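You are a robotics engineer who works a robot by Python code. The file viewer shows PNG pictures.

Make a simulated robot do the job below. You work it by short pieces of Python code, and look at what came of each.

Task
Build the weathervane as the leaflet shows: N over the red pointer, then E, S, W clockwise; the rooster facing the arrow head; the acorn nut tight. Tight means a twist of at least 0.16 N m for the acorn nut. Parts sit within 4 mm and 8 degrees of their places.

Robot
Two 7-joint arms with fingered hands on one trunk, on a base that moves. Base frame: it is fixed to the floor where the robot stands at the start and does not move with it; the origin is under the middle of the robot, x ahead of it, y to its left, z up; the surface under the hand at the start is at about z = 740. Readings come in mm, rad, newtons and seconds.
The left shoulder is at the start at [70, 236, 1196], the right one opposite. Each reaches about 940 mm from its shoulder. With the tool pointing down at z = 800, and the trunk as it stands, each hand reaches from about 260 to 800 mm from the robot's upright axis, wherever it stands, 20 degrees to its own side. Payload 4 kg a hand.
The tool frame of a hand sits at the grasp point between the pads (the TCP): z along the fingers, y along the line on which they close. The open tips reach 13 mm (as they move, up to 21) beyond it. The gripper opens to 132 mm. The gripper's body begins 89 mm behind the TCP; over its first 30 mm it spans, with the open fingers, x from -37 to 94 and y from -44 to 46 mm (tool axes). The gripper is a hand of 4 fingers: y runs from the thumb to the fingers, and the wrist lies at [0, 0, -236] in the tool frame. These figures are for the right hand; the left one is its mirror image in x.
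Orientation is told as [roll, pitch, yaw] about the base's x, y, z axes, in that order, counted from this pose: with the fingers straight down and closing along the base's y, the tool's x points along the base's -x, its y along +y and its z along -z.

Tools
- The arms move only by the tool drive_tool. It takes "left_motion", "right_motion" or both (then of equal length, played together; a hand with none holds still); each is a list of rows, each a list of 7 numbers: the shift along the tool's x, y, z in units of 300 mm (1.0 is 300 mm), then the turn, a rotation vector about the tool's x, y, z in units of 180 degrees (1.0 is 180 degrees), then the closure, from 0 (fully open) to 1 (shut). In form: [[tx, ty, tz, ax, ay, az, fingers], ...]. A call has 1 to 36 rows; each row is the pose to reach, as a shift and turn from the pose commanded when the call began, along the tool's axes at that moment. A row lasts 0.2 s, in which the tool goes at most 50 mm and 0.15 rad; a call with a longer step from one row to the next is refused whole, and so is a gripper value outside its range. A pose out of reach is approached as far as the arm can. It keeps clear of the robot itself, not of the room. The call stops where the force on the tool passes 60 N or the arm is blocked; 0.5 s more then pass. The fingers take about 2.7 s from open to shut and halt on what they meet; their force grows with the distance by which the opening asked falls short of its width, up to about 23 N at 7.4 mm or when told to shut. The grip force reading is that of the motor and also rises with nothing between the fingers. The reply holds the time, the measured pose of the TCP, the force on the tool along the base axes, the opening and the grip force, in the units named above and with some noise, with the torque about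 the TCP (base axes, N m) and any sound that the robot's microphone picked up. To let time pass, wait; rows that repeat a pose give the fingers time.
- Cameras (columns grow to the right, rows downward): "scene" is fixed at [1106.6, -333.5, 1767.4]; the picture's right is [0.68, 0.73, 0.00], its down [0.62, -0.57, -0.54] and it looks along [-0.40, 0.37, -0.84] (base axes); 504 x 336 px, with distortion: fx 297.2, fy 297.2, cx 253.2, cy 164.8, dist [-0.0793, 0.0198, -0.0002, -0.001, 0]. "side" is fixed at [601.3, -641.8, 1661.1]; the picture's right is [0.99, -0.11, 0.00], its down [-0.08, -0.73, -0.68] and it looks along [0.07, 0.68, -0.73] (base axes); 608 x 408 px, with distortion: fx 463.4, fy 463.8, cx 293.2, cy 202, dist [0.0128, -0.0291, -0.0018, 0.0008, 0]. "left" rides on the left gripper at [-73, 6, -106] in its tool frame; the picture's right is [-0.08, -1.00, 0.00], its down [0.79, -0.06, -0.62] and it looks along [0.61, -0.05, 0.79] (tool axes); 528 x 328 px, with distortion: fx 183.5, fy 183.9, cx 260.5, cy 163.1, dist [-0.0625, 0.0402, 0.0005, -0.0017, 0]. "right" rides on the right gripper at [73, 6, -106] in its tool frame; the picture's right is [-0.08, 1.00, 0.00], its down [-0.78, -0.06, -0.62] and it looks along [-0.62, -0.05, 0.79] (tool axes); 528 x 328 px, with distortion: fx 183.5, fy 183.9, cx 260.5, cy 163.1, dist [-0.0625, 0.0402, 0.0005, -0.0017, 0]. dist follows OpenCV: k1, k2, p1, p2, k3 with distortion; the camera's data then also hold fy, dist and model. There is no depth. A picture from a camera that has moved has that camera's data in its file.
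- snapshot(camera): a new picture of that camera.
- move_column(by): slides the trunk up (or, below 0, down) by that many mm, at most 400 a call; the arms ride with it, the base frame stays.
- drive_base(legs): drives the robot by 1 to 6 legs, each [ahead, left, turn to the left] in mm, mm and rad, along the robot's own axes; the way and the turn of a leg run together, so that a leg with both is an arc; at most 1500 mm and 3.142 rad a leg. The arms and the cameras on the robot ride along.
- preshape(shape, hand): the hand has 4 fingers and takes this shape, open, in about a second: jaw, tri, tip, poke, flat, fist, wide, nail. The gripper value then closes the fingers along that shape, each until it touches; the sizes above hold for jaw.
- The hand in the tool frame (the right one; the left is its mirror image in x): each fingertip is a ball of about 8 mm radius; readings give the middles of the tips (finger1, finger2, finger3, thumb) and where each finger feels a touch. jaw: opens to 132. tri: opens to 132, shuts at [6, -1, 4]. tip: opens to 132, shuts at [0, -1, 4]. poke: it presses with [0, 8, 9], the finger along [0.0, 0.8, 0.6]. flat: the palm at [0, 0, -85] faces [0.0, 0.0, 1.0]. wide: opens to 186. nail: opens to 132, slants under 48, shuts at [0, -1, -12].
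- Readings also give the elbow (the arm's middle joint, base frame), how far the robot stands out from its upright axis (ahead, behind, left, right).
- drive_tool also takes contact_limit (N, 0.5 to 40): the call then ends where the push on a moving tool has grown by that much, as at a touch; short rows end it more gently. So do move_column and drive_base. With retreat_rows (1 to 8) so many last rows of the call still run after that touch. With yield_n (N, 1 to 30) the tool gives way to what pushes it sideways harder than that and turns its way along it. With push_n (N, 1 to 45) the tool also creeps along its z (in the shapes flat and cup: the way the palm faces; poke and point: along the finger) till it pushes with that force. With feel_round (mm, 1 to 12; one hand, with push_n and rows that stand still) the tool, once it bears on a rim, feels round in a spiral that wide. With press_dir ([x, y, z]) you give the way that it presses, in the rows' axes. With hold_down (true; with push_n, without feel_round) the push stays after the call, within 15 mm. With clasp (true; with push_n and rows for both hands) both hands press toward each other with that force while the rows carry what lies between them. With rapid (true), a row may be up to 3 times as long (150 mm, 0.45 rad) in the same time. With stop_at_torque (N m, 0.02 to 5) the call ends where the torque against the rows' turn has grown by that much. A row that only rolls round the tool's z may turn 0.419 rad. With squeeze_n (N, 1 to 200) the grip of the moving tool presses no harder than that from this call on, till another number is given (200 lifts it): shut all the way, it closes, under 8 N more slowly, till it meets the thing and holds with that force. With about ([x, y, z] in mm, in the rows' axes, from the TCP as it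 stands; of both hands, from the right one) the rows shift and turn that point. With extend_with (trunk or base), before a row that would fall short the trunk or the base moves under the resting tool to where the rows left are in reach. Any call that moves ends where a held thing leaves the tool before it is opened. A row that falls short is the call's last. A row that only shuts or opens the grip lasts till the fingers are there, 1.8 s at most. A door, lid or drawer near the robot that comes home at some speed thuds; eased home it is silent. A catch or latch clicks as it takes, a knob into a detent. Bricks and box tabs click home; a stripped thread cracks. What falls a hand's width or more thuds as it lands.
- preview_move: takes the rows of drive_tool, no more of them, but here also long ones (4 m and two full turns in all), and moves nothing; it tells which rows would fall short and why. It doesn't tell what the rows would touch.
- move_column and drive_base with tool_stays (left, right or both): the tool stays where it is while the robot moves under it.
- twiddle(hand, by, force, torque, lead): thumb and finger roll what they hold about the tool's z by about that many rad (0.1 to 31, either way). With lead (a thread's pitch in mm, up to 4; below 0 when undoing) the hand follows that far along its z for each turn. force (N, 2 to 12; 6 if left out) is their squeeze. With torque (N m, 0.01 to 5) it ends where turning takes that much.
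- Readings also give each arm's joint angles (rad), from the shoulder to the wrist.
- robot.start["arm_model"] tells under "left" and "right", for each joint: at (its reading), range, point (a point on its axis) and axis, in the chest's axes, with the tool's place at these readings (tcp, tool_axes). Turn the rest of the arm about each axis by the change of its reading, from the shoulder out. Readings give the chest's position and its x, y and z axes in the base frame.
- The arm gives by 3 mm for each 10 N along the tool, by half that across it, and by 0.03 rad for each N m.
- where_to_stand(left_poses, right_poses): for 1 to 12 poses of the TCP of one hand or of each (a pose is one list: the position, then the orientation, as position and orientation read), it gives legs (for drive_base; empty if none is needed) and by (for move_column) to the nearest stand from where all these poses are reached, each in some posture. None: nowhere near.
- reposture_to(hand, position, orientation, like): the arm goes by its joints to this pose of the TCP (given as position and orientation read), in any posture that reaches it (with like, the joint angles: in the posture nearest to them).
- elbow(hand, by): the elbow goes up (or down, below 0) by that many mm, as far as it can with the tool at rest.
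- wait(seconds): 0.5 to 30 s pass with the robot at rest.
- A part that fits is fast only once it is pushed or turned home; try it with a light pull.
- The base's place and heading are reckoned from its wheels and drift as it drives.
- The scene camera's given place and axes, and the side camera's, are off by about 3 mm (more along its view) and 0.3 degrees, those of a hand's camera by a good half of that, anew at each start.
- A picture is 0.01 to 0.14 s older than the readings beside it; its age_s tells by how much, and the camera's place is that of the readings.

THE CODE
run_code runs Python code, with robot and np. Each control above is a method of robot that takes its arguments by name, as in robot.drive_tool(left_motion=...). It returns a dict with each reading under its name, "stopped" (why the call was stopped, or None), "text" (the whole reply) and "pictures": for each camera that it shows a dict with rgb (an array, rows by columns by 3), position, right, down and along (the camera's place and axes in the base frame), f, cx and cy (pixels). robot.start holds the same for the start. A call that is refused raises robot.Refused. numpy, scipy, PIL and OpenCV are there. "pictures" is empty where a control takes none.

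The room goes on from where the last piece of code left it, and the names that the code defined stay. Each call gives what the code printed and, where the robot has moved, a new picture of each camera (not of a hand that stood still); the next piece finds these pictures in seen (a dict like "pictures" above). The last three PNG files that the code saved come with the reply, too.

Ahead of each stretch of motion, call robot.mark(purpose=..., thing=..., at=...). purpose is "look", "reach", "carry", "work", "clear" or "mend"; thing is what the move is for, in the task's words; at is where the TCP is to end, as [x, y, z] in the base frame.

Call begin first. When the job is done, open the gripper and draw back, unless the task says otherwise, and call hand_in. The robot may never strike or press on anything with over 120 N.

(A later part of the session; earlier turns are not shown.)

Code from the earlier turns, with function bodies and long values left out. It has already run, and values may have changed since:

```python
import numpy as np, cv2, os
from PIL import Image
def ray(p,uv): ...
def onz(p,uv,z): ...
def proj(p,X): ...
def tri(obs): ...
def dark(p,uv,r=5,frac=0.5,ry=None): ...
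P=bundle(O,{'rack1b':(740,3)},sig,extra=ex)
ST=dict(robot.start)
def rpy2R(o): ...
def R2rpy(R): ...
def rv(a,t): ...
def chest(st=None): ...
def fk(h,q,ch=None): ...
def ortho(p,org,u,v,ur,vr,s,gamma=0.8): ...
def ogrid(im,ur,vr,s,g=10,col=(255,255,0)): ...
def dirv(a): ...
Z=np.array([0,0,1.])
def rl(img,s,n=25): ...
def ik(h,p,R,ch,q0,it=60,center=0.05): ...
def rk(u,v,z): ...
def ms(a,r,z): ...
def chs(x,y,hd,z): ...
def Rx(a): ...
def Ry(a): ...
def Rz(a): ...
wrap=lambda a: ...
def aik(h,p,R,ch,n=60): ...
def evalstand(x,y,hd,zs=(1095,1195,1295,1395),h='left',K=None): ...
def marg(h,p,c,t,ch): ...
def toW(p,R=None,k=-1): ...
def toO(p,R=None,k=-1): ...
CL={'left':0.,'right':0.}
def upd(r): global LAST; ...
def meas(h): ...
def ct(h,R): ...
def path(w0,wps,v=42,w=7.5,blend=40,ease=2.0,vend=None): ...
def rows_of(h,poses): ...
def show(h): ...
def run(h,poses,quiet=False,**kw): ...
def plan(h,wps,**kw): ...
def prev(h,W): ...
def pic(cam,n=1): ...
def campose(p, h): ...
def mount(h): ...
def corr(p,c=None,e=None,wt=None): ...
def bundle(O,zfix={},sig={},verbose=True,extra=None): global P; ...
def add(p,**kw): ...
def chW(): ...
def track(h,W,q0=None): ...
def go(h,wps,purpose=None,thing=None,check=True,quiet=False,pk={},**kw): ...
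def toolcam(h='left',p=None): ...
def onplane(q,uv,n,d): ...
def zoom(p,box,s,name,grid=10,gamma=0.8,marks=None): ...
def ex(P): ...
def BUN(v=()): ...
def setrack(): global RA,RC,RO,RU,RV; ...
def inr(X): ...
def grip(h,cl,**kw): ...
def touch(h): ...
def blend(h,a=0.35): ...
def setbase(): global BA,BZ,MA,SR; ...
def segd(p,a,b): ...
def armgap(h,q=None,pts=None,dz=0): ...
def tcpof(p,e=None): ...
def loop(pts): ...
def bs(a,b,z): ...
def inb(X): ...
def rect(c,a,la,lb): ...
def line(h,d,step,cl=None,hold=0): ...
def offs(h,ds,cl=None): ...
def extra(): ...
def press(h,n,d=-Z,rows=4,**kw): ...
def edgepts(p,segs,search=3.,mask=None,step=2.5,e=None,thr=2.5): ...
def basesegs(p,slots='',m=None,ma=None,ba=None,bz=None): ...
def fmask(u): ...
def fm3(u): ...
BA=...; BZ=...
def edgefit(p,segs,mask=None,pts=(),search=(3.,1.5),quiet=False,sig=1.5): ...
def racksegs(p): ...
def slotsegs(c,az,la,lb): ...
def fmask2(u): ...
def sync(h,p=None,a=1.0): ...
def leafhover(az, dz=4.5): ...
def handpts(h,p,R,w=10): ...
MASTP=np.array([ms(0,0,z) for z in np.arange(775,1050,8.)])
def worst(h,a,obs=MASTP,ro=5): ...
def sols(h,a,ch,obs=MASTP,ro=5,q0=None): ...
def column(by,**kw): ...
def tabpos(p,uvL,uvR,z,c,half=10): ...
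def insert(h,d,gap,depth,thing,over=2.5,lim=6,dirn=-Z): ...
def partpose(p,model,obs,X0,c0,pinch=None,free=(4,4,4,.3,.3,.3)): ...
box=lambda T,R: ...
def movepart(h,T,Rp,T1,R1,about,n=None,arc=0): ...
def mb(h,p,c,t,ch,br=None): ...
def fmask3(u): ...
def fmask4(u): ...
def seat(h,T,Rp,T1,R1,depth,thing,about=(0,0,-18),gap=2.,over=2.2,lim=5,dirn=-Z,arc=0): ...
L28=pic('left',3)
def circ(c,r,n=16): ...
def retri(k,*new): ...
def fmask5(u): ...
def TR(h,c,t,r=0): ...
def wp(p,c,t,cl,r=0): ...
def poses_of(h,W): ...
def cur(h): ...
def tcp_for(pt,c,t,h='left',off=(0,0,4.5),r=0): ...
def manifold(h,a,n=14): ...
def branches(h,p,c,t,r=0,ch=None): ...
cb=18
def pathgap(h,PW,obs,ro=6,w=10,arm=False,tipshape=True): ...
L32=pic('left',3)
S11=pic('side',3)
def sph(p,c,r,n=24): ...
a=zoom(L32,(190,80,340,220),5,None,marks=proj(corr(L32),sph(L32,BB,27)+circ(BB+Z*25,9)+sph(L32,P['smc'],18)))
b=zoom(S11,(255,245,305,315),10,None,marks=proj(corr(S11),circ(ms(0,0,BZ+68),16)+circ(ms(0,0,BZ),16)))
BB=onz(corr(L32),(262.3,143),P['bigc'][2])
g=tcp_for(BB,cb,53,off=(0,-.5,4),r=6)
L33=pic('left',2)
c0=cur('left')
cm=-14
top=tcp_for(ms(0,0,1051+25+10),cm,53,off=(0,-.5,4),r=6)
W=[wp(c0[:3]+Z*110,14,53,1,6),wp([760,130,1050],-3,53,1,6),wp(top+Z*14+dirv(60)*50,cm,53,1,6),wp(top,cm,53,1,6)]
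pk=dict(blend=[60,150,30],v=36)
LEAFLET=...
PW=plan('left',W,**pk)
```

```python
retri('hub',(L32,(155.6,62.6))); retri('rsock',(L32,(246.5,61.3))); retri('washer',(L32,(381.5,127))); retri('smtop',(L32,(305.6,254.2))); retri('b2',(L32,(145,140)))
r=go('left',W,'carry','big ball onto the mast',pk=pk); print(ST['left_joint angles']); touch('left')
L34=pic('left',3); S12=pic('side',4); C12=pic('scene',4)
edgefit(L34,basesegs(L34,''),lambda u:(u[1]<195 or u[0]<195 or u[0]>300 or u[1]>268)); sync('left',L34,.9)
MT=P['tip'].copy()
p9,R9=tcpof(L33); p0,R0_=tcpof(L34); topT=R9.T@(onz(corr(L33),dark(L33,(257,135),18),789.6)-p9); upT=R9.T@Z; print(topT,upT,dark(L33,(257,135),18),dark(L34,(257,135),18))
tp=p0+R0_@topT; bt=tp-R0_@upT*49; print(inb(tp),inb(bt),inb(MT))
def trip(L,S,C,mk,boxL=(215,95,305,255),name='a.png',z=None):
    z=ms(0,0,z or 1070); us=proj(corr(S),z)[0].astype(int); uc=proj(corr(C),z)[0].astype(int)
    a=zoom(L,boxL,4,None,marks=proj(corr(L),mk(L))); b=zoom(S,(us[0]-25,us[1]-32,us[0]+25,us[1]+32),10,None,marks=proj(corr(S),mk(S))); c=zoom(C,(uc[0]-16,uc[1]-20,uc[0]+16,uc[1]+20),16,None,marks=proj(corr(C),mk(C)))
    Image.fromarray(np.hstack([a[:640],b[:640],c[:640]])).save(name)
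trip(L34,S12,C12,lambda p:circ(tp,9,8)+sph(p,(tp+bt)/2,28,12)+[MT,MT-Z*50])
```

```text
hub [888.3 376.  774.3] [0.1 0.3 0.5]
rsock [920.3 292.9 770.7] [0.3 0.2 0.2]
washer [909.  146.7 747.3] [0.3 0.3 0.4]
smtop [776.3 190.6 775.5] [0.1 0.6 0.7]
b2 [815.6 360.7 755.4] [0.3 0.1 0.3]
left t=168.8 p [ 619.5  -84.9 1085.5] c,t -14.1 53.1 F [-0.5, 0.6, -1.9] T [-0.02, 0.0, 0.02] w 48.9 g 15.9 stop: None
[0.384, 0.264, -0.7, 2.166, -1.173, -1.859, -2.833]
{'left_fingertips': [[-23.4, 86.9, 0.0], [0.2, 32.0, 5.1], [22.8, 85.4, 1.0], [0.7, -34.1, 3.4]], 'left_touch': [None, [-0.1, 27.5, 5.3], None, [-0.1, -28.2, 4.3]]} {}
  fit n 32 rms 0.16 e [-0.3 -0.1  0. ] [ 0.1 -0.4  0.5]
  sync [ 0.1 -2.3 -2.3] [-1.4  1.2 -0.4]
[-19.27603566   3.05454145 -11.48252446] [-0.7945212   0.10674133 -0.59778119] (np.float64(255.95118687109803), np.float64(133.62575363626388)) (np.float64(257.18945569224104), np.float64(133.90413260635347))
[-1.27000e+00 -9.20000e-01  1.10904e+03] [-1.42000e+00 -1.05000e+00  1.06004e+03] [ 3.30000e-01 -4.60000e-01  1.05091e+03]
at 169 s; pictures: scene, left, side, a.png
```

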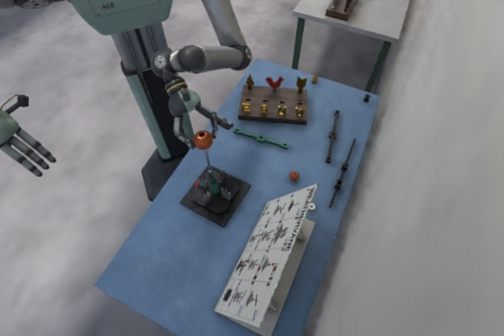

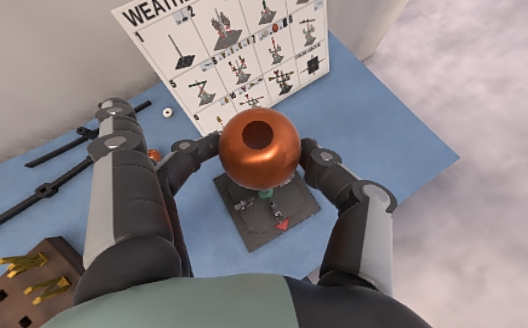

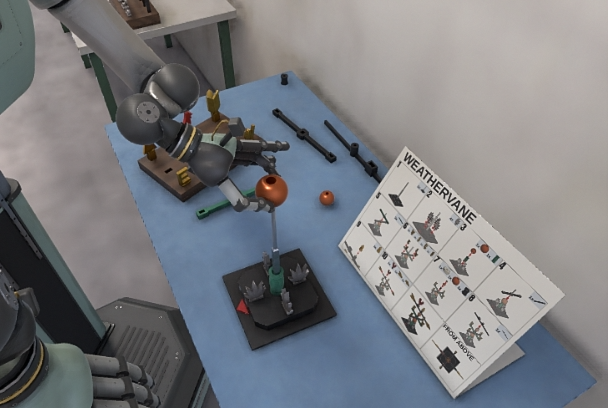

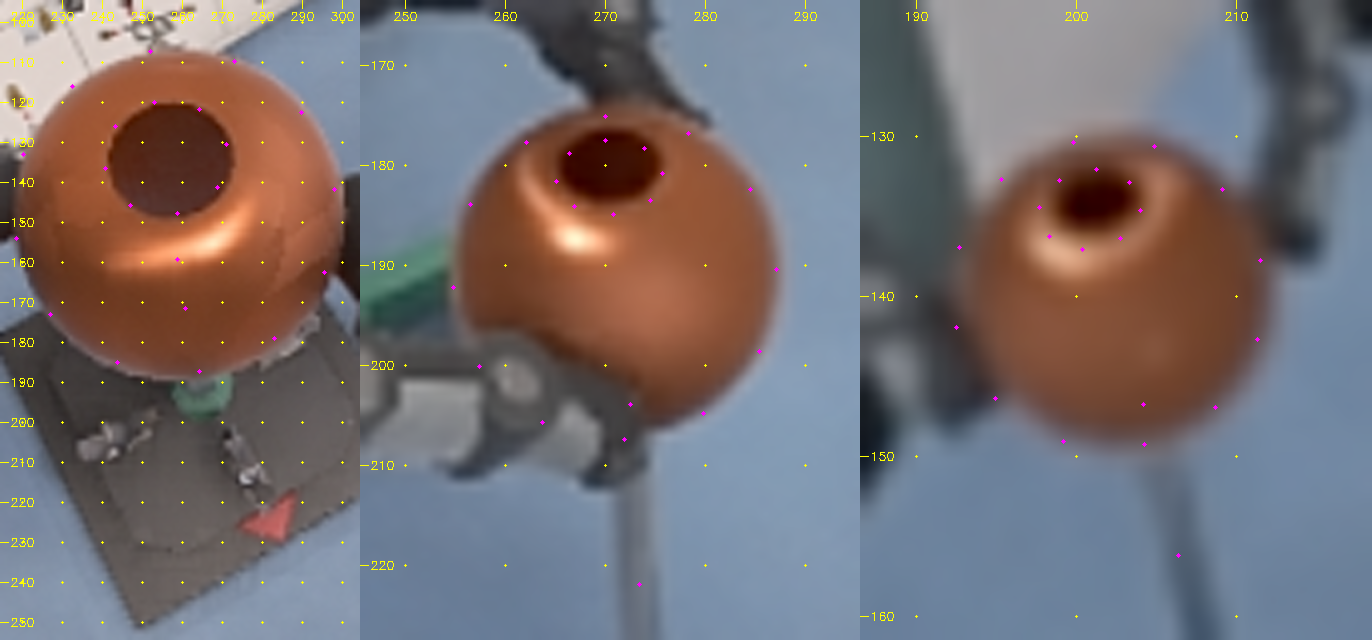

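```python
d=dirv(BA)*1.2+dirv(BA+90)*0.5; c0=cur('left')
prev('left',plan('left',[wp(c0[:3]+d-Z*8,cm,53,1,6),wp(c0[:3]+d-Z*226,cm,53,1,6)],v=12,blend=4))
prev('left',plan('left',[wp(c0[:3]+d-Z*8,cm,53,1,6),wp(c0[:3]+d-Z*226,5,53,1,6)],v=12,blend=4))
manifold('left',c0,20); print(); manifold('left',wp(c0[:3]-Z*130,cm,53,1,6),20); print(); manifold('left',wp(c0[:3]-Z*224,cm,53,1,6),20)
```

```text
21 rows: every row is in reach
left fingertips at the last pose, as now bent (base frame): [[654.0, -7.0, 889.0], [632.0, -56.0, 862.0], [629.0, 1.0, 852.0], [614.0, -119.0, 856.0]]
21 rows: every row is in reach
left fingertips at the last pose, as now bent (base frame): [[627.0, 0.0, 889.0], [622.0, -53.0, 862.0], [600.0, -1.0, 852.0], [625.0, -119.0, 856.0]]
   [ 1.92 -0.13 -2.31  2.12 -1.47 -0.71 -0.7 ] 0.0 [ 524.   45. 1497.]
   [ 0.31  0.12 -0.55  2.12 -1.47 -1.92 -2.73] 0.0 [ 370.  200. 1078.]
   [ 2.03 -0.24 -2.41  2.14 -1.31 -0.65 -0.66] 0.15 [ 494.   18. 1525.]
   [ 0.36  0.2  -0.64  2.14 -1.31 -1.88 -2.77] 0.13 [ 390.  221. 1086.]
   [ 2.13 -0.37 -2.5   2.15 -1.16 -0.59 -0.61] 0.04 [ 458.   -9. 1546.]
   [ 0.41  0.28 -0.72  2.15 -1.16 -1.84 -2.82] 0.16 [ 409.  240. 1097.]
   [ 0.46  0.35 -0.81  2.16 -1.   -1.82 -2.87] 0.13 [ 427.  255. 1109.]
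   [ 0.51  0.4  -0.89  2.17 -0.85 -1.8  -2.93] 0.07 [ 443.  268. 1122.]
   [ 0.56  0.45 -0.98  2.18 -0.69 -1.78 -2.99] 0.01 [ 457.  279. 1136.]
   [ 0.9   0.58 -1.48  2.2   0.08 -1.75  2.96] 0.04 [ 521.  295. 1211.]
   [ 0.97  0.58 -1.59  2.2   0.23 -1.76  2.9 ] 0.11 [ 532.  291. 1226.]
   [ 1.05  0.57 -1.69  2.19  0.39 -1.76  2.83] 0.17 [ 542.  284. 1242.]
   [ 1.12  0.56 -1.8   2.19  0.54 -1.77  2.77] 0.24 [ 552.  276. 1258.]
   [ 1.19  0.53 -1.9   2.18  0.69 -1.78  2.7 ] 0.22 [ 560.  264. 1274.]
   [ 1.27  0.49 -2.    2.17  0.85 -1.8   2.64] 0.21 [ 568.  251. 1291.]
   [ 1.33  0.45 -2.1   2.16  1.   -1.82  2.58] 0.19 [ 574.  234. 1308.]
   [ 1.4   0.39 -2.19  2.15  1.16 -1.84  2.53] 0.16 [ 579.  216. 1326.]
   [ 1.47  0.33 -2.29  2.14  1.31 -1.88  2.48] 0.13 [ 581.  194. 1344.]
   [-0.01 -0.33 -0.69  2.12  1.47 -0.71  0.41] 0.0 [ 213.   89. 1078.]
   [ 1.53  0.26 -2.39  2.12  1.47 -1.92  2.44] 0.0 [ 581.  170. 1364.]

   [ 1.52 -0.11 -2.4   1.81 -1.47 -0.99 -0.81] 0.0 [ 540.   49. 1359.]
   [ 0.85  0.37 -1.47  1.81 -1.47 -1.62 -1.79] 0.0 [ 509.  225. 1180.]
   [ 0.88  0.39 -1.52  1.84 -1.31 -1.6  -1.9 ] 0.15 [ 515.  233. 1189.]
   [ 0.91  0.42 -1.56  1.86 -1.16 -1.59 -2.02] 0.31 [ 520.  240. 1196.]
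   [ 0.93  0.44 -1.6   1.88 -1.   -1.58 -2.13] 0.43 [ 524.  246. 1202.]
   [ 0.95  0.46 -1.64  1.9  -0.85 -1.57 -2.25] 0.44 [ 527.  252. 1208.]
   [ 0.97  0.48 -1.69  1.91 -0.69 -1.57 -2.37] 0.44 [ 530.  257. 1214.]
   [ 0.99  0.49 -1.73  1.92 -0.54 -1.56 -2.48] 0.45 [ 533.  261. 1218.]
   [ 1.01  0.5  -1.78  1.93 -0.39 -1.56 -2.59] 0.41 [ 535.  263. 1223.]
   [ 1.02  0.51 -1.83  1.93 -0.23 -1.56 -2.7 ] 0.3 [ 537.  264. 1227.]
   [ 1.04  0.51 -1.88  1.94 -0.08 -1.56 -2.82] 0.19 [ 539.  263. 1230.]
   [ 1.06  0.5  -1.93  1.94  0.08 -1.56 -2.93] 0.08 [ 541.  262. 1233.]
   [ 1.1   0.44 -2.11  1.91  0.69 -1.57  2.91] 0.09 [ 545.  242. 1236.]
   [-0.26 -0.33 -0.47  1.9   0.85 -0.54  0.89] 0.07 [ 141.  120. 1081.]
   [ 1.1   0.42 -2.14  1.9   0.85 -1.57  2.79] 0.21 [ 545.  235. 1235.]
   [-0.17 -0.17 -0.62  1.88  1.   -0.62  1.01] 0.23 [ 182.  160. 1061.]
   [ 1.1   0.39 -2.18  1.88  1.   -1.58  2.68] 0.33 [ 545.  226. 1234.]
   [-0.05 -0.01 -0.79  1.86  1.16 -0.73  1.12] 0.31 [ 232.  195. 1052.]
   [ 1.11  0.36 -2.21  1.86  1.16 -1.59  2.56] 0.31 [ 544.  216. 1233.]
   [ 0.1   0.13 -0.99  1.84  1.31 -0.85  1.24] 0.15 [ 291.  221. 1055.]
   [ 1.11  0.33 -2.25  1.84  1.31 -1.6   2.44] 0.15 [ 543.  205. 1232.]
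   [ 0.27  0.24 -1.22  1.81  1.47 -0.99  1.35] 0.0 [ 352.  235. 1071.]
   [ 1.12  0.29 -2.28  1.81  1.47 -1.62  2.33] 0.0 [ 542.  192. 1232.]

   [ 1.26  0.   -2.35  1.56 -1.16 -1.2  -1.26] 0.22 [ 536.   91. 1272.]
   [ 1.18  0.14 -2.2   1.59 -1.   -1.33 -1.57] 0.37 [ 542.  138. 1250.]
   [ 1.15  0.21 -2.14  1.61 -0.85 -1.37 -1.78] 0.42 [ 543.  161. 1242.]
   [ 1.13  0.25 -2.12  1.63 -0.69 -1.4  -1.96] 0.44 [ 543.  176. 1237.]
   [ 1.11  0.29 -2.12  1.65 -0.54 -1.41 -2.12] 0.45 [ 543.  189. 1233.]
   [ 1.09  0.31 -2.12  1.66 -0.39 -1.42 -2.27] 0.45 [ 542.  198. 1230.]
   [ 1.08  0.33 -2.12  1.67 -0.23 -1.42 -2.42] 0.44 [ 540.  206. 1226.]
   [ 1.07  0.35 -2.13  1.67 -0.08 -1.43 -2.56] 0.44 [ 538.  212. 1222.]
   [ 1.05  0.36 -2.14  1.67  0.08 -1.43 -2.71] 0.3 [ 535.  217. 1218.]
   [ 1.03  0.36 -2.14  1.67  0.23 -1.42 -2.85] 0.15 [ 532.  220. 1212.]
   [ 1.    0.37 -2.15  1.66  0.39 -1.42 -3.  ] 0.0 [ 528.  223. 1206.]
   [-0.24 -0.24 -0.43  1.63  0.69 -0.4   1.19] 0.16 [ 157.  146. 1069.]
   [ 0.93  0.37 -2.12  1.63  0.69 -1.4   2.97] 0.03 [ 514.  228. 1187.]
   [-0.14 -0.06 -0.64  1.61  0.85 -0.52  1.36] 0.34 [ 202.  190. 1055.]
   [ 0.88  0.37 -2.09  1.61  0.85 -1.37  2.79] 0.21 [ 504.  230. 1175.]
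   [ 0.01  0.12 -0.91  1.59  1.   -0.67  1.57] 0.46 [ 265.  228. 1053.]
   [ 0.8   0.36 -2.01  1.59  1.   -1.33  2.59] 0.42 [ 488.  234. 1157.]
   [ 0.3   0.3  -1.35  1.56  1.16 -0.94  1.89] 0.31 [ 364.  252. 1077.]
   [ 0.63  0.36 -1.8   1.56  1.16 -1.2   2.27] 0.31 [ 449.  244. 1124.]
at 169 s; pictures: scene, side
```

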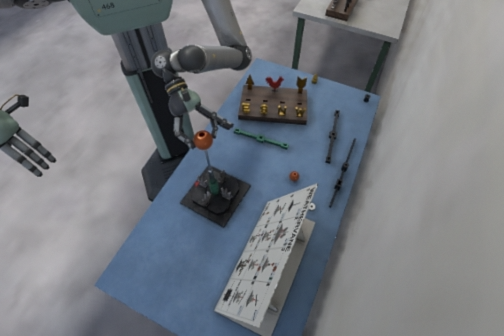

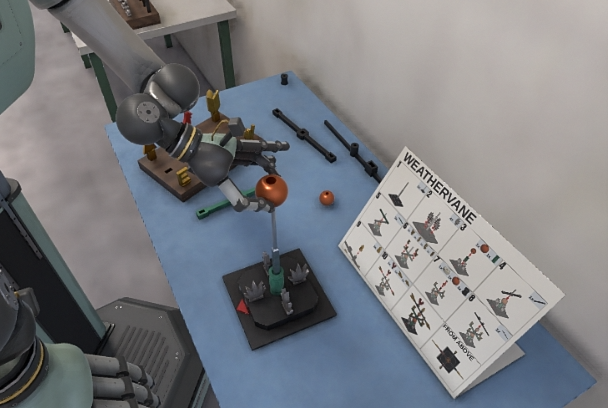

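```python
r=go('left',[wp(c0[:3]+d-Z*5,cm,53,1,6),wp(c0[:3]+d-Z*(1060-925),cm,53,1,6)],pk=dict(v=13,blend=3,ease=3)); print(ST['left_joint angles'])
L35=pic('left',3); S13=pic('side',3); C13=pic('scene',3)
edgefit(L35,basesegs(L35,''),lambda u:(u[1]<195 or u[0]<195 or u[0]>310 or u[1]>268),pts=[(MT,(247,78))][:0]); sync('left',L35,.9)
p0,R0_=tcpof(L35); tp=p0+R0_@topT; bt=tp-R0_@upT*49; print(inb(tp),inb(bt))
trip(L35,S13,C13,lambda p:circ(tp,9,8)+sph(p,(tp+bt)/2,28,12)+circ(MT,3.5,6)+circ(MT*[1,1,0]+Z*tp[2],4,6),boxL=(210,20,300,180),z=975)
```

```text
left t=172.7 p [621.2 -82.2 953.1] c,t -14.1 53.1 F [0.0, 0.1, -0.8] T [0.02, 0.0, 0.01] w 48.3 g 15.4 stop: None
[0.895, 0.422, -1.552, 1.866, -1.183, -1.595, -1.997]
  fit n 32 rms 0.13 e [ 0.3 -0.   0.1] [0.1 0.4 0. ]
  sync [0.9 1.  1.7] [-2.2  0.9 -0.9]
[1.2100e+00 2.2000e-01 9.7564e+02] [1.0200e+00 4.0000e-02 9.2665e+02]
at 173 s; pictures: scene, left, side, a.png
```

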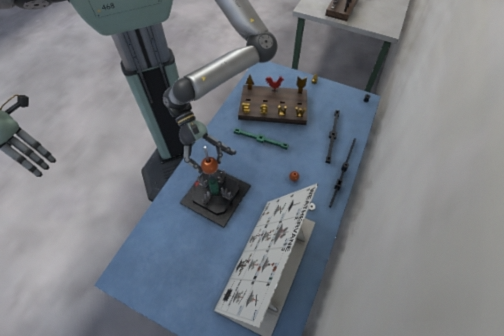

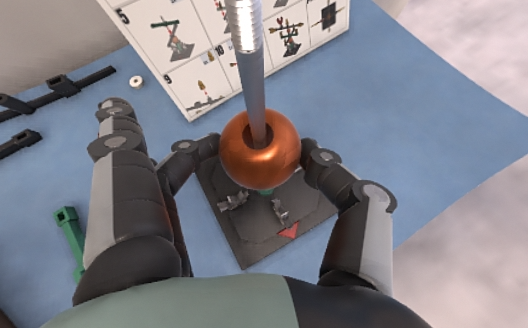

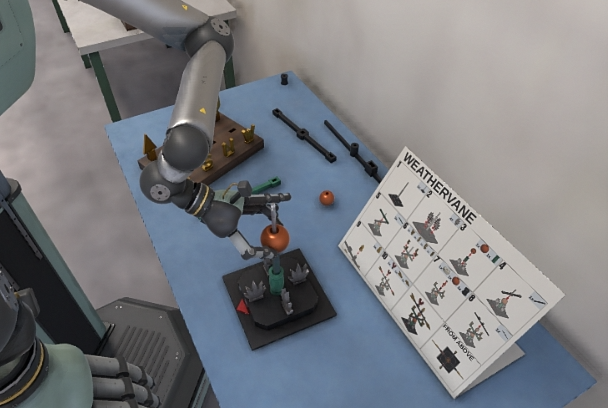

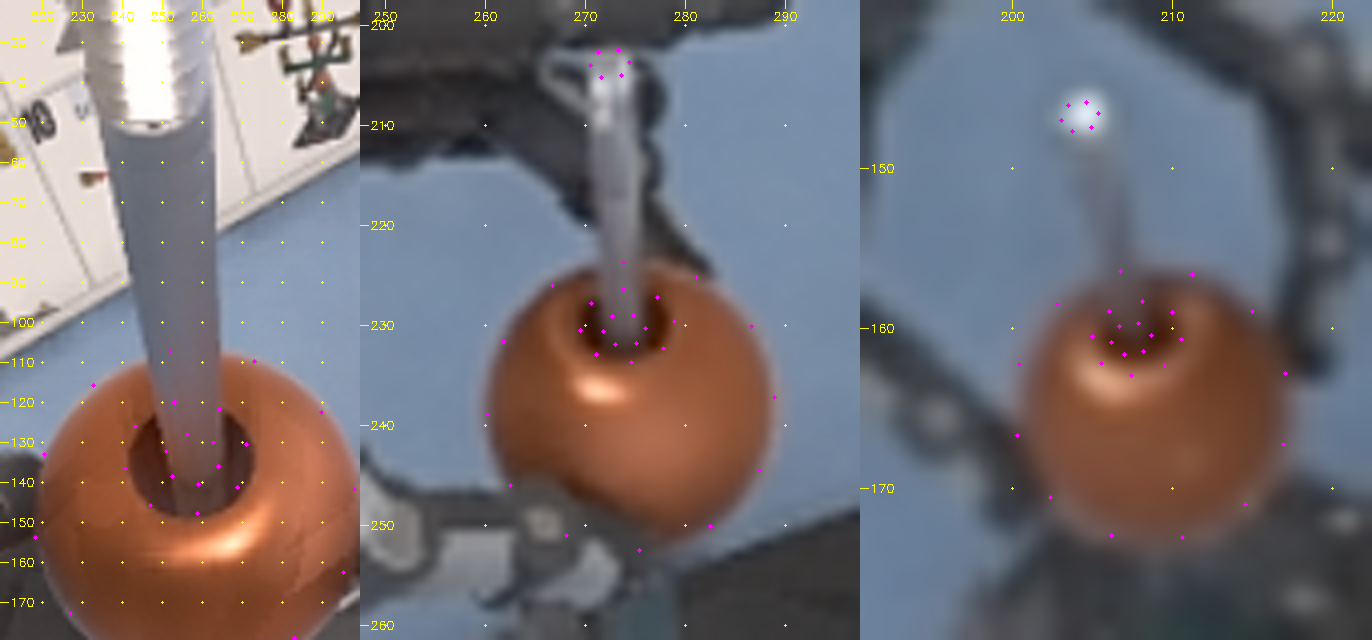

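```python
d=-dirv(BA)*0.4; D=bt[2]-(BZ+68)
zs=[3,6,9,12,16]+list(np.arange(26,D-8,12.))+[D-6,D-3,D-1,D+1,D+3,D+4,D+4]
robot.mark(purpose='carry',thing='big ball down onto the green sleeve',at=[float(a) for a in toO(cur('left')[:3]-Z*D)])
z0=cur('left')[2]; r=run('left',offs('left',[d-Z*z for z in zs]),contact_limit=5); extra(); print(z0-ST['left_position'][2],D,len(zs)); print(ST['left_joint angles'])
print(P['b1'],P['bc'],P['b2'],np.degrees(np.arctan2(*(P['b1']-P['b2'])[1::-1])),np.linalg.norm(P['b1']-P['b2']))
ba=np.degrees(np.arctan2(*(P['b1']-P['b2'])[1::-1]))
ur=(-160,160);vr=(-30,30)
ims=[ogrid(ortho(p,P['bc'],dirv(ba),dirv(ba+90),ur,vr,4.5,.5),ur,vr,4.5,10) for p in (L28,L32,L34)]
Image.fromarray(np.vstack(ims)).save('a.png')
```

```text
left t=177.5 p [620.7 -83.  867.8] c,t -14.0 53.2 F [-0.3, -0.8, 0.0] T [0.03, 0.0, -0.01] w 48.5 g 16.2 stop: stopped in row 14 (left hand): the force on the tool changed by as much as was asked; the commanded pose now lies on the row's line, as far along as the tool got
    ["stopped in row 14 (left hand): the force on the tool changed by as much as was asked; the commanded pose now lies on the row's line, as far along as the tool got"]
85.1593720894922 89.81619740095744 17
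[1.141, 0.225, -2.112, 1.642, -0.911, -1.393, -1.749]
[676.99683709 591.76003065 756.27876311] [746.22920662 475.62077486 755.65547845] [815.64282157 360.6500982  755.42729503] 120.9601151334872 269.5092482419726
at 178 s; pictures: scene, left, side, a.png
```

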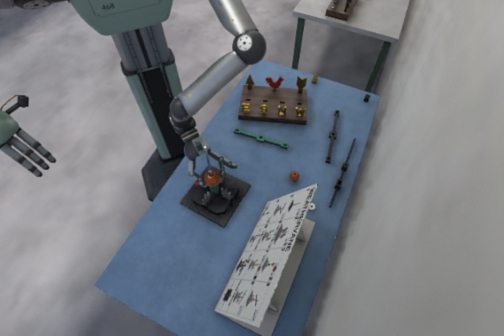

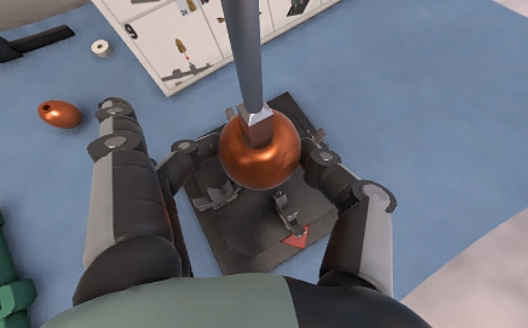

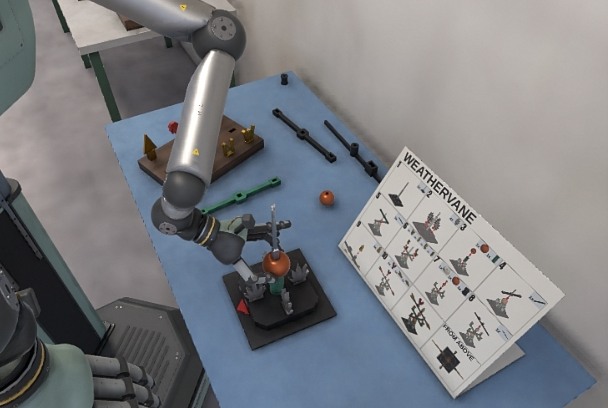

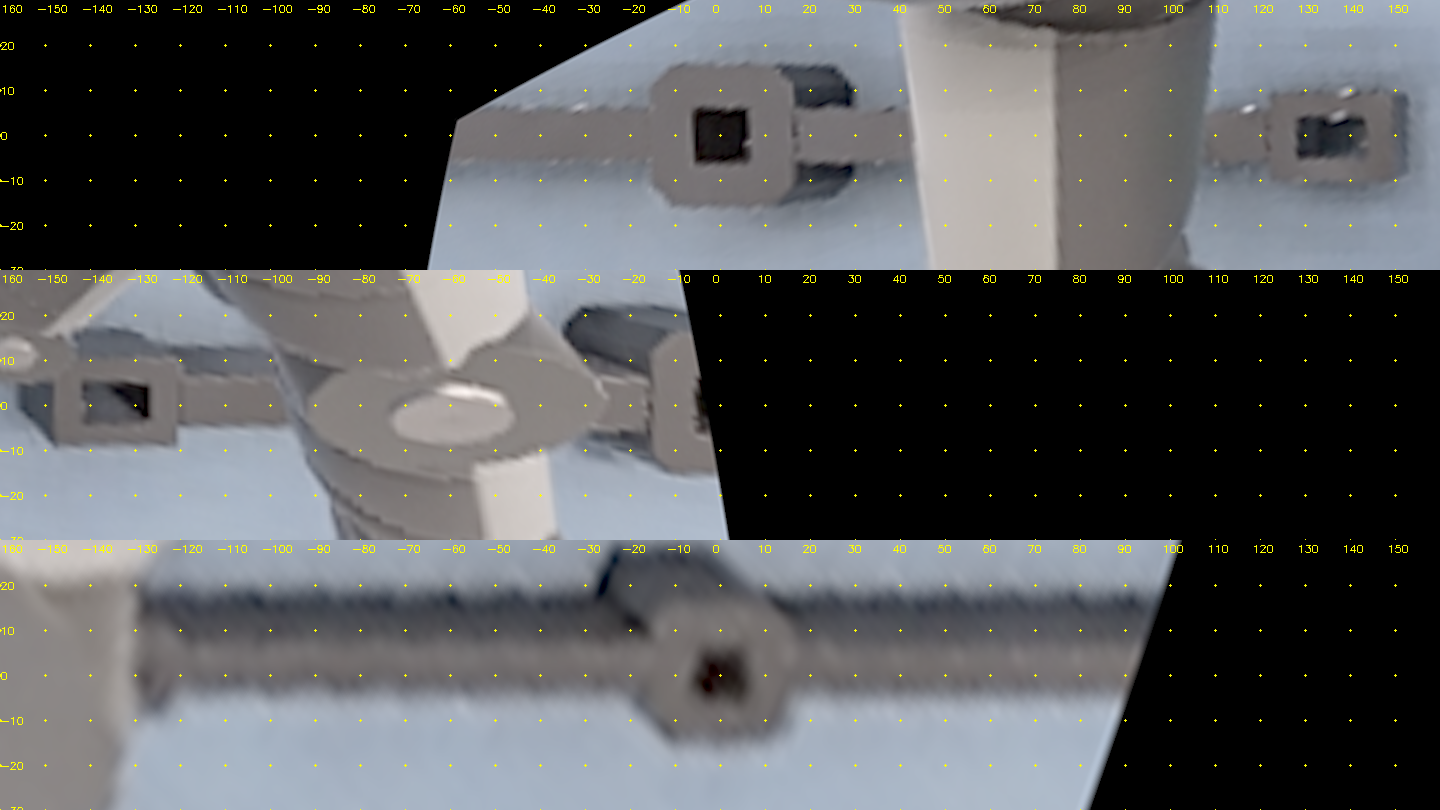

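```python
robot.mark(purpose='clear',thing='big ball',at=[float(a) for a in toO(cur('left')[:3]+Z*40-dirv(-14)*60)])
r=grip('left',0.48,quiet=True,squeeze_n=200); sync('left',None,.8)
c0=cur('left'); BKA=ba; BKC=(P['b1']+P['b2']+P['bc'])/3
gp=BKC*[1,1,0]+dirv(BKA)*65+Z*749.2
g=tcp_for(gp,BKA,0,off=(0,-1.2,4.2),r=3)
W=[wp(c0[:3]+Z*35-dirv(-10)*60,-8,50,.45,6),wp(c0[:3]+Z*55-dirv(0)*60+dirv(90)*100,15,40,.3,5),wp(g+Z*150-dirv(70)*120,90,8,0,3)]
pk=dict(blend=[40,80],v=42,w=8)
print(pathgap('left',plan('left',W,**pk),MASTP[14:]))
r=go('left',W,'reach','black bar',pk=pk); print(ST['left_joint angles'])
r=upd(robot.preshape(shape='jaw',hand='left')); CL['left']=0; sync('left',None,.7)
r=go('left',[wp(g+Z*90-dirv(70)*15,BKA-5,0,.76,3),wp(g+Z*28,BKA,0,.76,3)],pk=dict(v=24,blend=50))
L36=pic('left',3); S14=pic('side',3); sync('left',L36,.8)
def barpts(C,a,L): return rect(C,a,6,6)+rect(C,a,16,16)+rect(C+dirv(a)*L,a,7.5,4.5)+rect(C-dirv(a)*L,a,7.5,4.5)+rect(C+dirv(a)*(L/2)-Z*2,a,40,6)
a=zoom(L36,(200,0,330,230),4,None,gamma=.6,marks=proj(corr(L36),barpts(BKC,BKA,135)))
b=zoom(S14,(250,230,310,322),10,None,marks=proj(corr(S14),sph(S14,ms(0,0,BZ+70+25),28,12)))
Image.fromarray(np.hstack([a,b])).save('a.png')
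```

```text
{'left_fingertips': [[-23.2, 102.1, -12.5], [0.4, 42.1, 4.0], [23.0, 100.2, -11.2], [-0.5, -43.8, 4.7]]} {}
  sync [-0.2 -0.1  0.1] [-2.   0.6 -2.4]
[21, 31, 46, 40, 43, 50, 70, 102, 143, 168, 198, 238, 283, 332, 384, 424, 437]
left t=183.9 p [667.5 418.9 906.6] c,t 89.9 8.1 F [0.9, -0.9, 0.5] T [-0.03, -0.01, -0.04] w 131.9 g 0.0 stop: None
[0.248, 0.169, 0.848, 1.559, -0.744, -1.901, -2.95]
  sync [-3.2  0.8  3.4] [-0.5 -4.8 -1.2]
left t=188.1 p [710.4 532.  779.4] c,t 121.2 0.1 F [-0.7, -0.4, -0.7] T [0.03, 0.02, 0.01] w 31.5 g 0.1 stop: None
  sync [-1.3  0.6 -1.1] [0.1 2.1 4.7]
at 188 s; pictures: scene, left, side, a.png
```

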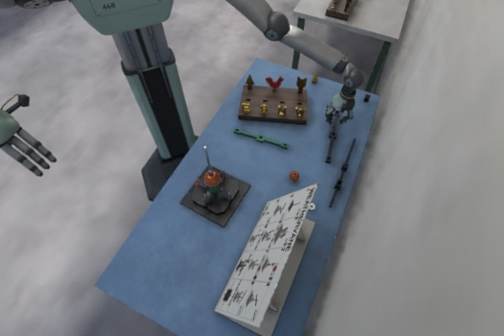

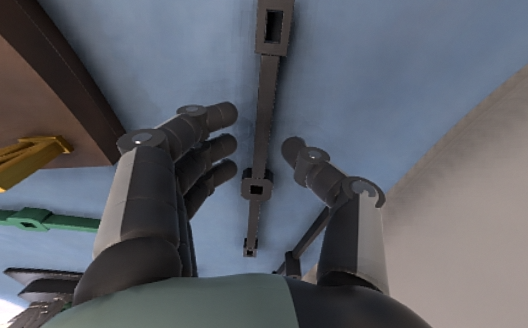

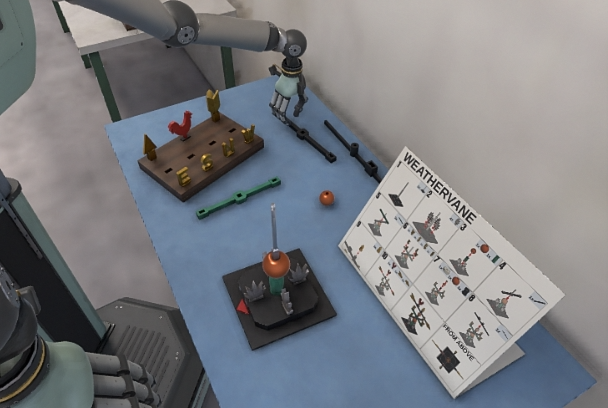

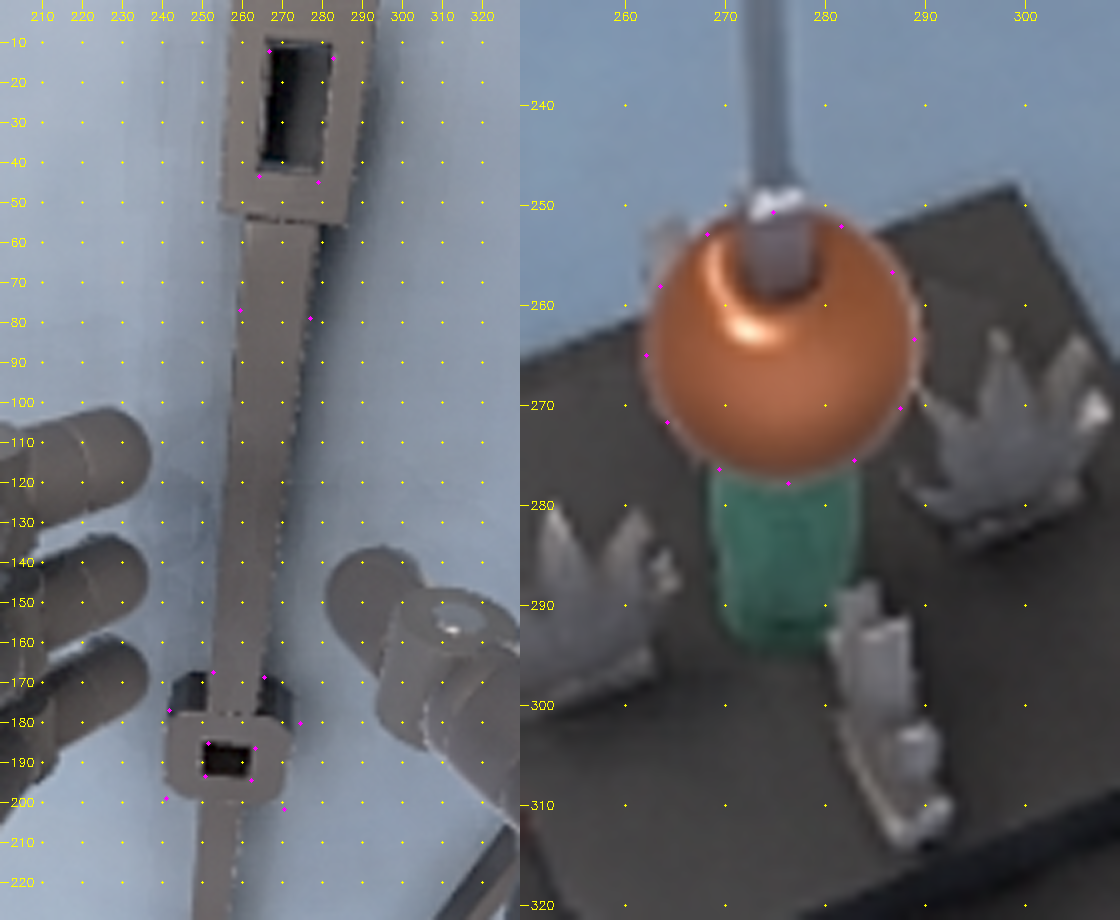

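```python
print(ST['left_joint angles'])
g2=g+dirv(BKA)*0.8+dirv(BKA+90)*0.4
r=go('left',[wp(g2+Z*4,BKA,0,.82,3),wp(g2+Z*.3,BKA,0,.82,3)],pk=dict(v=12,blend=1,ease=3),check=False)
r=grip('left',1.0); sync('left',None,.5)
L37=pic('left',3)
c0=cur('left'); cN=BA+180
top=tcp_for(ms(cN,65,1051+8+9),cN,0,off=(0,-1.2,4.2),r=3)
W=[wp(c0[:3]+Z*150,BKA,0,1,3),wp([640,300,1060],150,0,1,3),wp(top+Z*25+dirv(108)*90,cN-5,0,1,3),wp(top,cN,0,1,3)]
pk=dict(blend=[60,200,50],v=36)
PW=plan('left',W,**pk); prev('left',PW); prev('left',plan('left',W+[wp(top-Z*170,cN,0,1,3)],blend=[60,200,50,1],v=45))
manifold('left',wp(top,cN,0,1,3),16); print(); manifold('left',wp(top-Z*170,cN,0,1,3),16)
zoom(L37,(215,0,305,270),3,'a.png',gamma=.6,marks=proj(corr(L37),barpts(BKC,BKA,135)))
```

```text
[0.426, 0.634, 0.684, 0.51, -0.529, -1.257, -2.642]
left t=189.8 p [712.5 532.8 756. ] c,t 121.3 0.1 F [-1.3, -0.5, 2.8] T [0.02, -0.06, -0.02] w 23.9 g 0.1 stop: None
left t=191.1 p [712.7 533.9 754.3] c,t 121.3 -0.1 F [1.2, 0.8, 3.9] T [-0.02, -0.07, -0.06] w 7.3 g 22.7 stop: None
{'left_fingertips': [[-23.7, 10.5, 4.7], [0.3, 10.4, 4.8], [23.0, 10.2, 5.3], [0.3, -13.9, 2.2]], 'left_touch': [[-22.3, 4.5, 5.4], [-0.4, 4.6, 4.5], [23.3, 4.1, 4.9], [-0.9, -9.0, 5.5]]} {}
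  sync [1.5 2.2 0.5] [ 0.9 -3.4  5.8]
26 rows: every row is in reach
left fingertips at the last pose, as now bent (base frame): [[540.0, -126.0, 1066.0], [562.0, -119.0, 1066.0], [584.0, -113.0, 1066.0], [555.0, -96.0, 1067.0]]
25 rows: every row is in reach
left fingertips at the last pose, as now bent (base frame): [[540.0, -126.0, 896.0], [562.0, -119.0, 896.0], [585.0, -113.0, 896.0], [555.0, -96.0, 897.0]]
   [ 1.59  0.34 -1.63  1.79 -1.47 -0.02  2.1 ] 0.0 [ 586.  191. 1403.]
   [ 1.76  0.32 -1.85  1.82 -1.27  0.09  2.15] 0.2 [ 581.  185. 1453.]
   [ 1.91  0.27 -2.05  1.85 -1.08  0.18  2.22] 0.39 [ 569.  172. 1498.]
   [ 2.04  0.19 -2.22  1.87 -0.88  0.25  2.29] 0.35 [ 551.  155. 1537.]
   [ 2.15  0.1  -2.37  1.89 -0.68  0.31  2.37] 0.19 [ 529.  133. 1570.]
   [ 2.24  0.   -2.51  1.91 -0.49  0.35  2.45] 0.06 [ 504.  108. 1594.]

   [ 0.15 -0.24 -0.16  1.64 -0.68 -1.85 -0.06] 0.15 [ 285.  112. 1071.]
   [ 0.14 -0.2  -0.24  1.66 -0.49 -1.84 -0.18] 0.17 [ 287.  125. 1067.]
   [ 0.15 -0.15 -0.31  1.68 -0.29 -1.83 -0.31] 0.18 [ 291.  136. 1065.]
   [ 0.15 -0.12 -0.38  1.68 -0.1  -1.82 -0.43] 0.19 [ 297.  146. 1063.]
   [ 0.17 -0.08 -0.45  1.68  0.1  -1.82 -0.55] 0.19 [ 305.  154. 1063.]
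   [ 0.19 -0.05 -0.52  1.68  0.29 -1.83 -0.67] 0.18 [ 314.  160. 1064.]
   [ 0.22 -0.02 -0.59  1.66  0.49 -1.84 -0.8 ] 0.17 [ 326.  165. 1066.]
   [ 0.26  0.01 -0.67  1.64  0.68 -1.85 -0.92] 0.15 [ 339.  168. 1069.]
   [ 0.31  0.03 -0.74  1.62  0.88 -1.88 -1.04] 0.13 [ 354.  169. 1074.]
   [ 0.36  0.05 -0.82  1.58  1.08 -1.91 -1.17] 0.09 [ 370.  170. 1080.]
   [ 0.42  0.08 -0.92  1.54  1.27 -1.97 -1.28] 0.04 [ 390.  169. 1089.]
   [ 1.05  0.31 -1.4   1.49 -1.47 -0.51  1.76] 0.0 [ 544.  192. 1233.]
   [ 1.25  0.3  -1.71  1.54 -1.27 -0.31  1.86] 0.2 [ 567.  183. 1288.]
   [ 1.44  0.25 -1.99  1.58 -1.08 -0.16  1.98] 0.39 [ 577.  163. 1340.]
   [ 0.19 -0.34  0.    1.58 -1.08 -1.91  0.18] 0.06 [ 284.   80. 1083.]
   [ 1.59  0.17 -2.22  1.62 -0.88 -0.04  2.1 ] 0.35 [ 576.  136. 1386.]
   [ 0.16 -0.29 -0.08  1.62 -0.88 -1.88  0.06] 0.11 [ 284.   97. 1076.]
   [ 1.71  0.06 -2.42  1.64 -0.68  0.05  2.22] 0.15 [ 566.  104. 1423.]
at 191 s; pictures: scene, left, side, a.png
```

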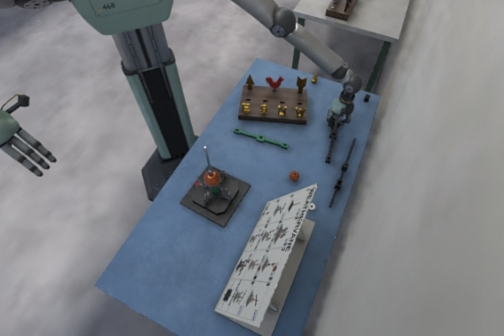

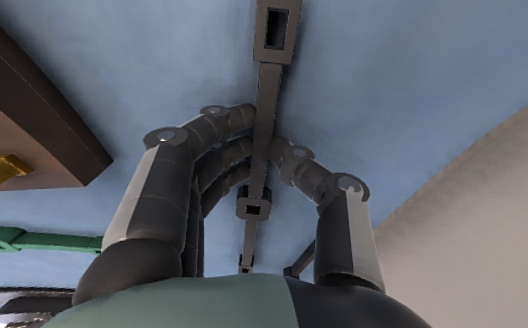

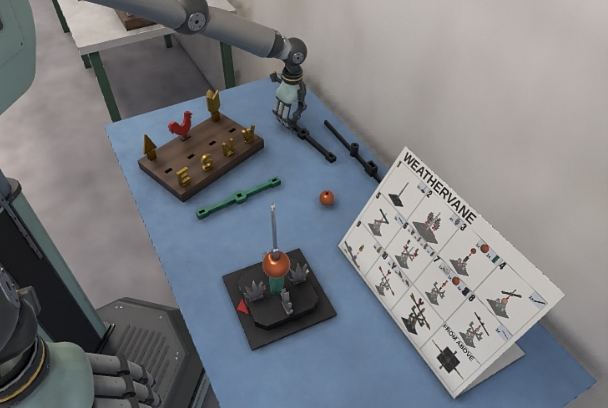

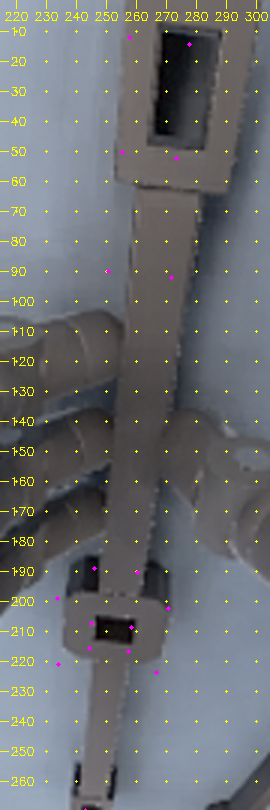

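```python
r=go('left',W,'carry','black bar onto the mast',pk=pk); print(ST['left_joint angles'],armgap('left',dz=-170)); touch('left')
L38=pic('left',4); S15=pic('side',4); C15=pic('scene',4); sync('left',L38,.9)
def barfit(p,L,pix,z0,C0,a0,extra_obs=()):
    """pose of the bar from its hole corners; returns centre of the hub's top, rotation"""
    model={'h%d'%i:(x,y,0) for i,(x,y) in enumerate([(6,6),(6,-6),(-6,-6),(-6,6)])}
    model.update({'hub':(0,0,0),'near':(L,0,0),'far':(-L,0,0)})
    return model
a=zoom(L38,(215,0,310,280),4,None,gamma=.55,marks=proj(corr(L38),[MT,MT-Z*30]))
b=zoom(L38,(228,185,278,255),16,None,gamma=.55,marks=proj(corr(L38),circ(MT,4,8)))
Image.fromarray(np.hstack([a,b])).save('a.png')
zoom(S15,(190,165,370,240),8,'b.png',gamma=.55)
```

```text
left t=197.8 p [ 558.6 -105.8 1070.6] c,t -162.1 0.2 F [0.2, 0.1, -1.4] T [-0.05, 0.12, 0.0] w 7.0 g 23.0 stop: None
[1.796, 0.307, -1.899, 1.841, -1.222, 0.112, 2.178] [308, 141, 77, 29, 21]
{'left_fingertips': [[-23.7, 10.5, 4.7], [0.3, 10.4, 4.8], [23.8, 10.3, 5.3], [0.2, -13.0, 3.8]], 'left_touch': [[-23.4, 3.5, 4.8], [-0.6, 5.5, 5.2], [22.6, 4.7, 4.9], [0.2, -6.7, 1.9]]} {}
  sync [-1.6 -1.4 -1.7] [ 1.5  4.1 -4.1]
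at 198 s; pictures: scene, left, side, a.png, b.png
```

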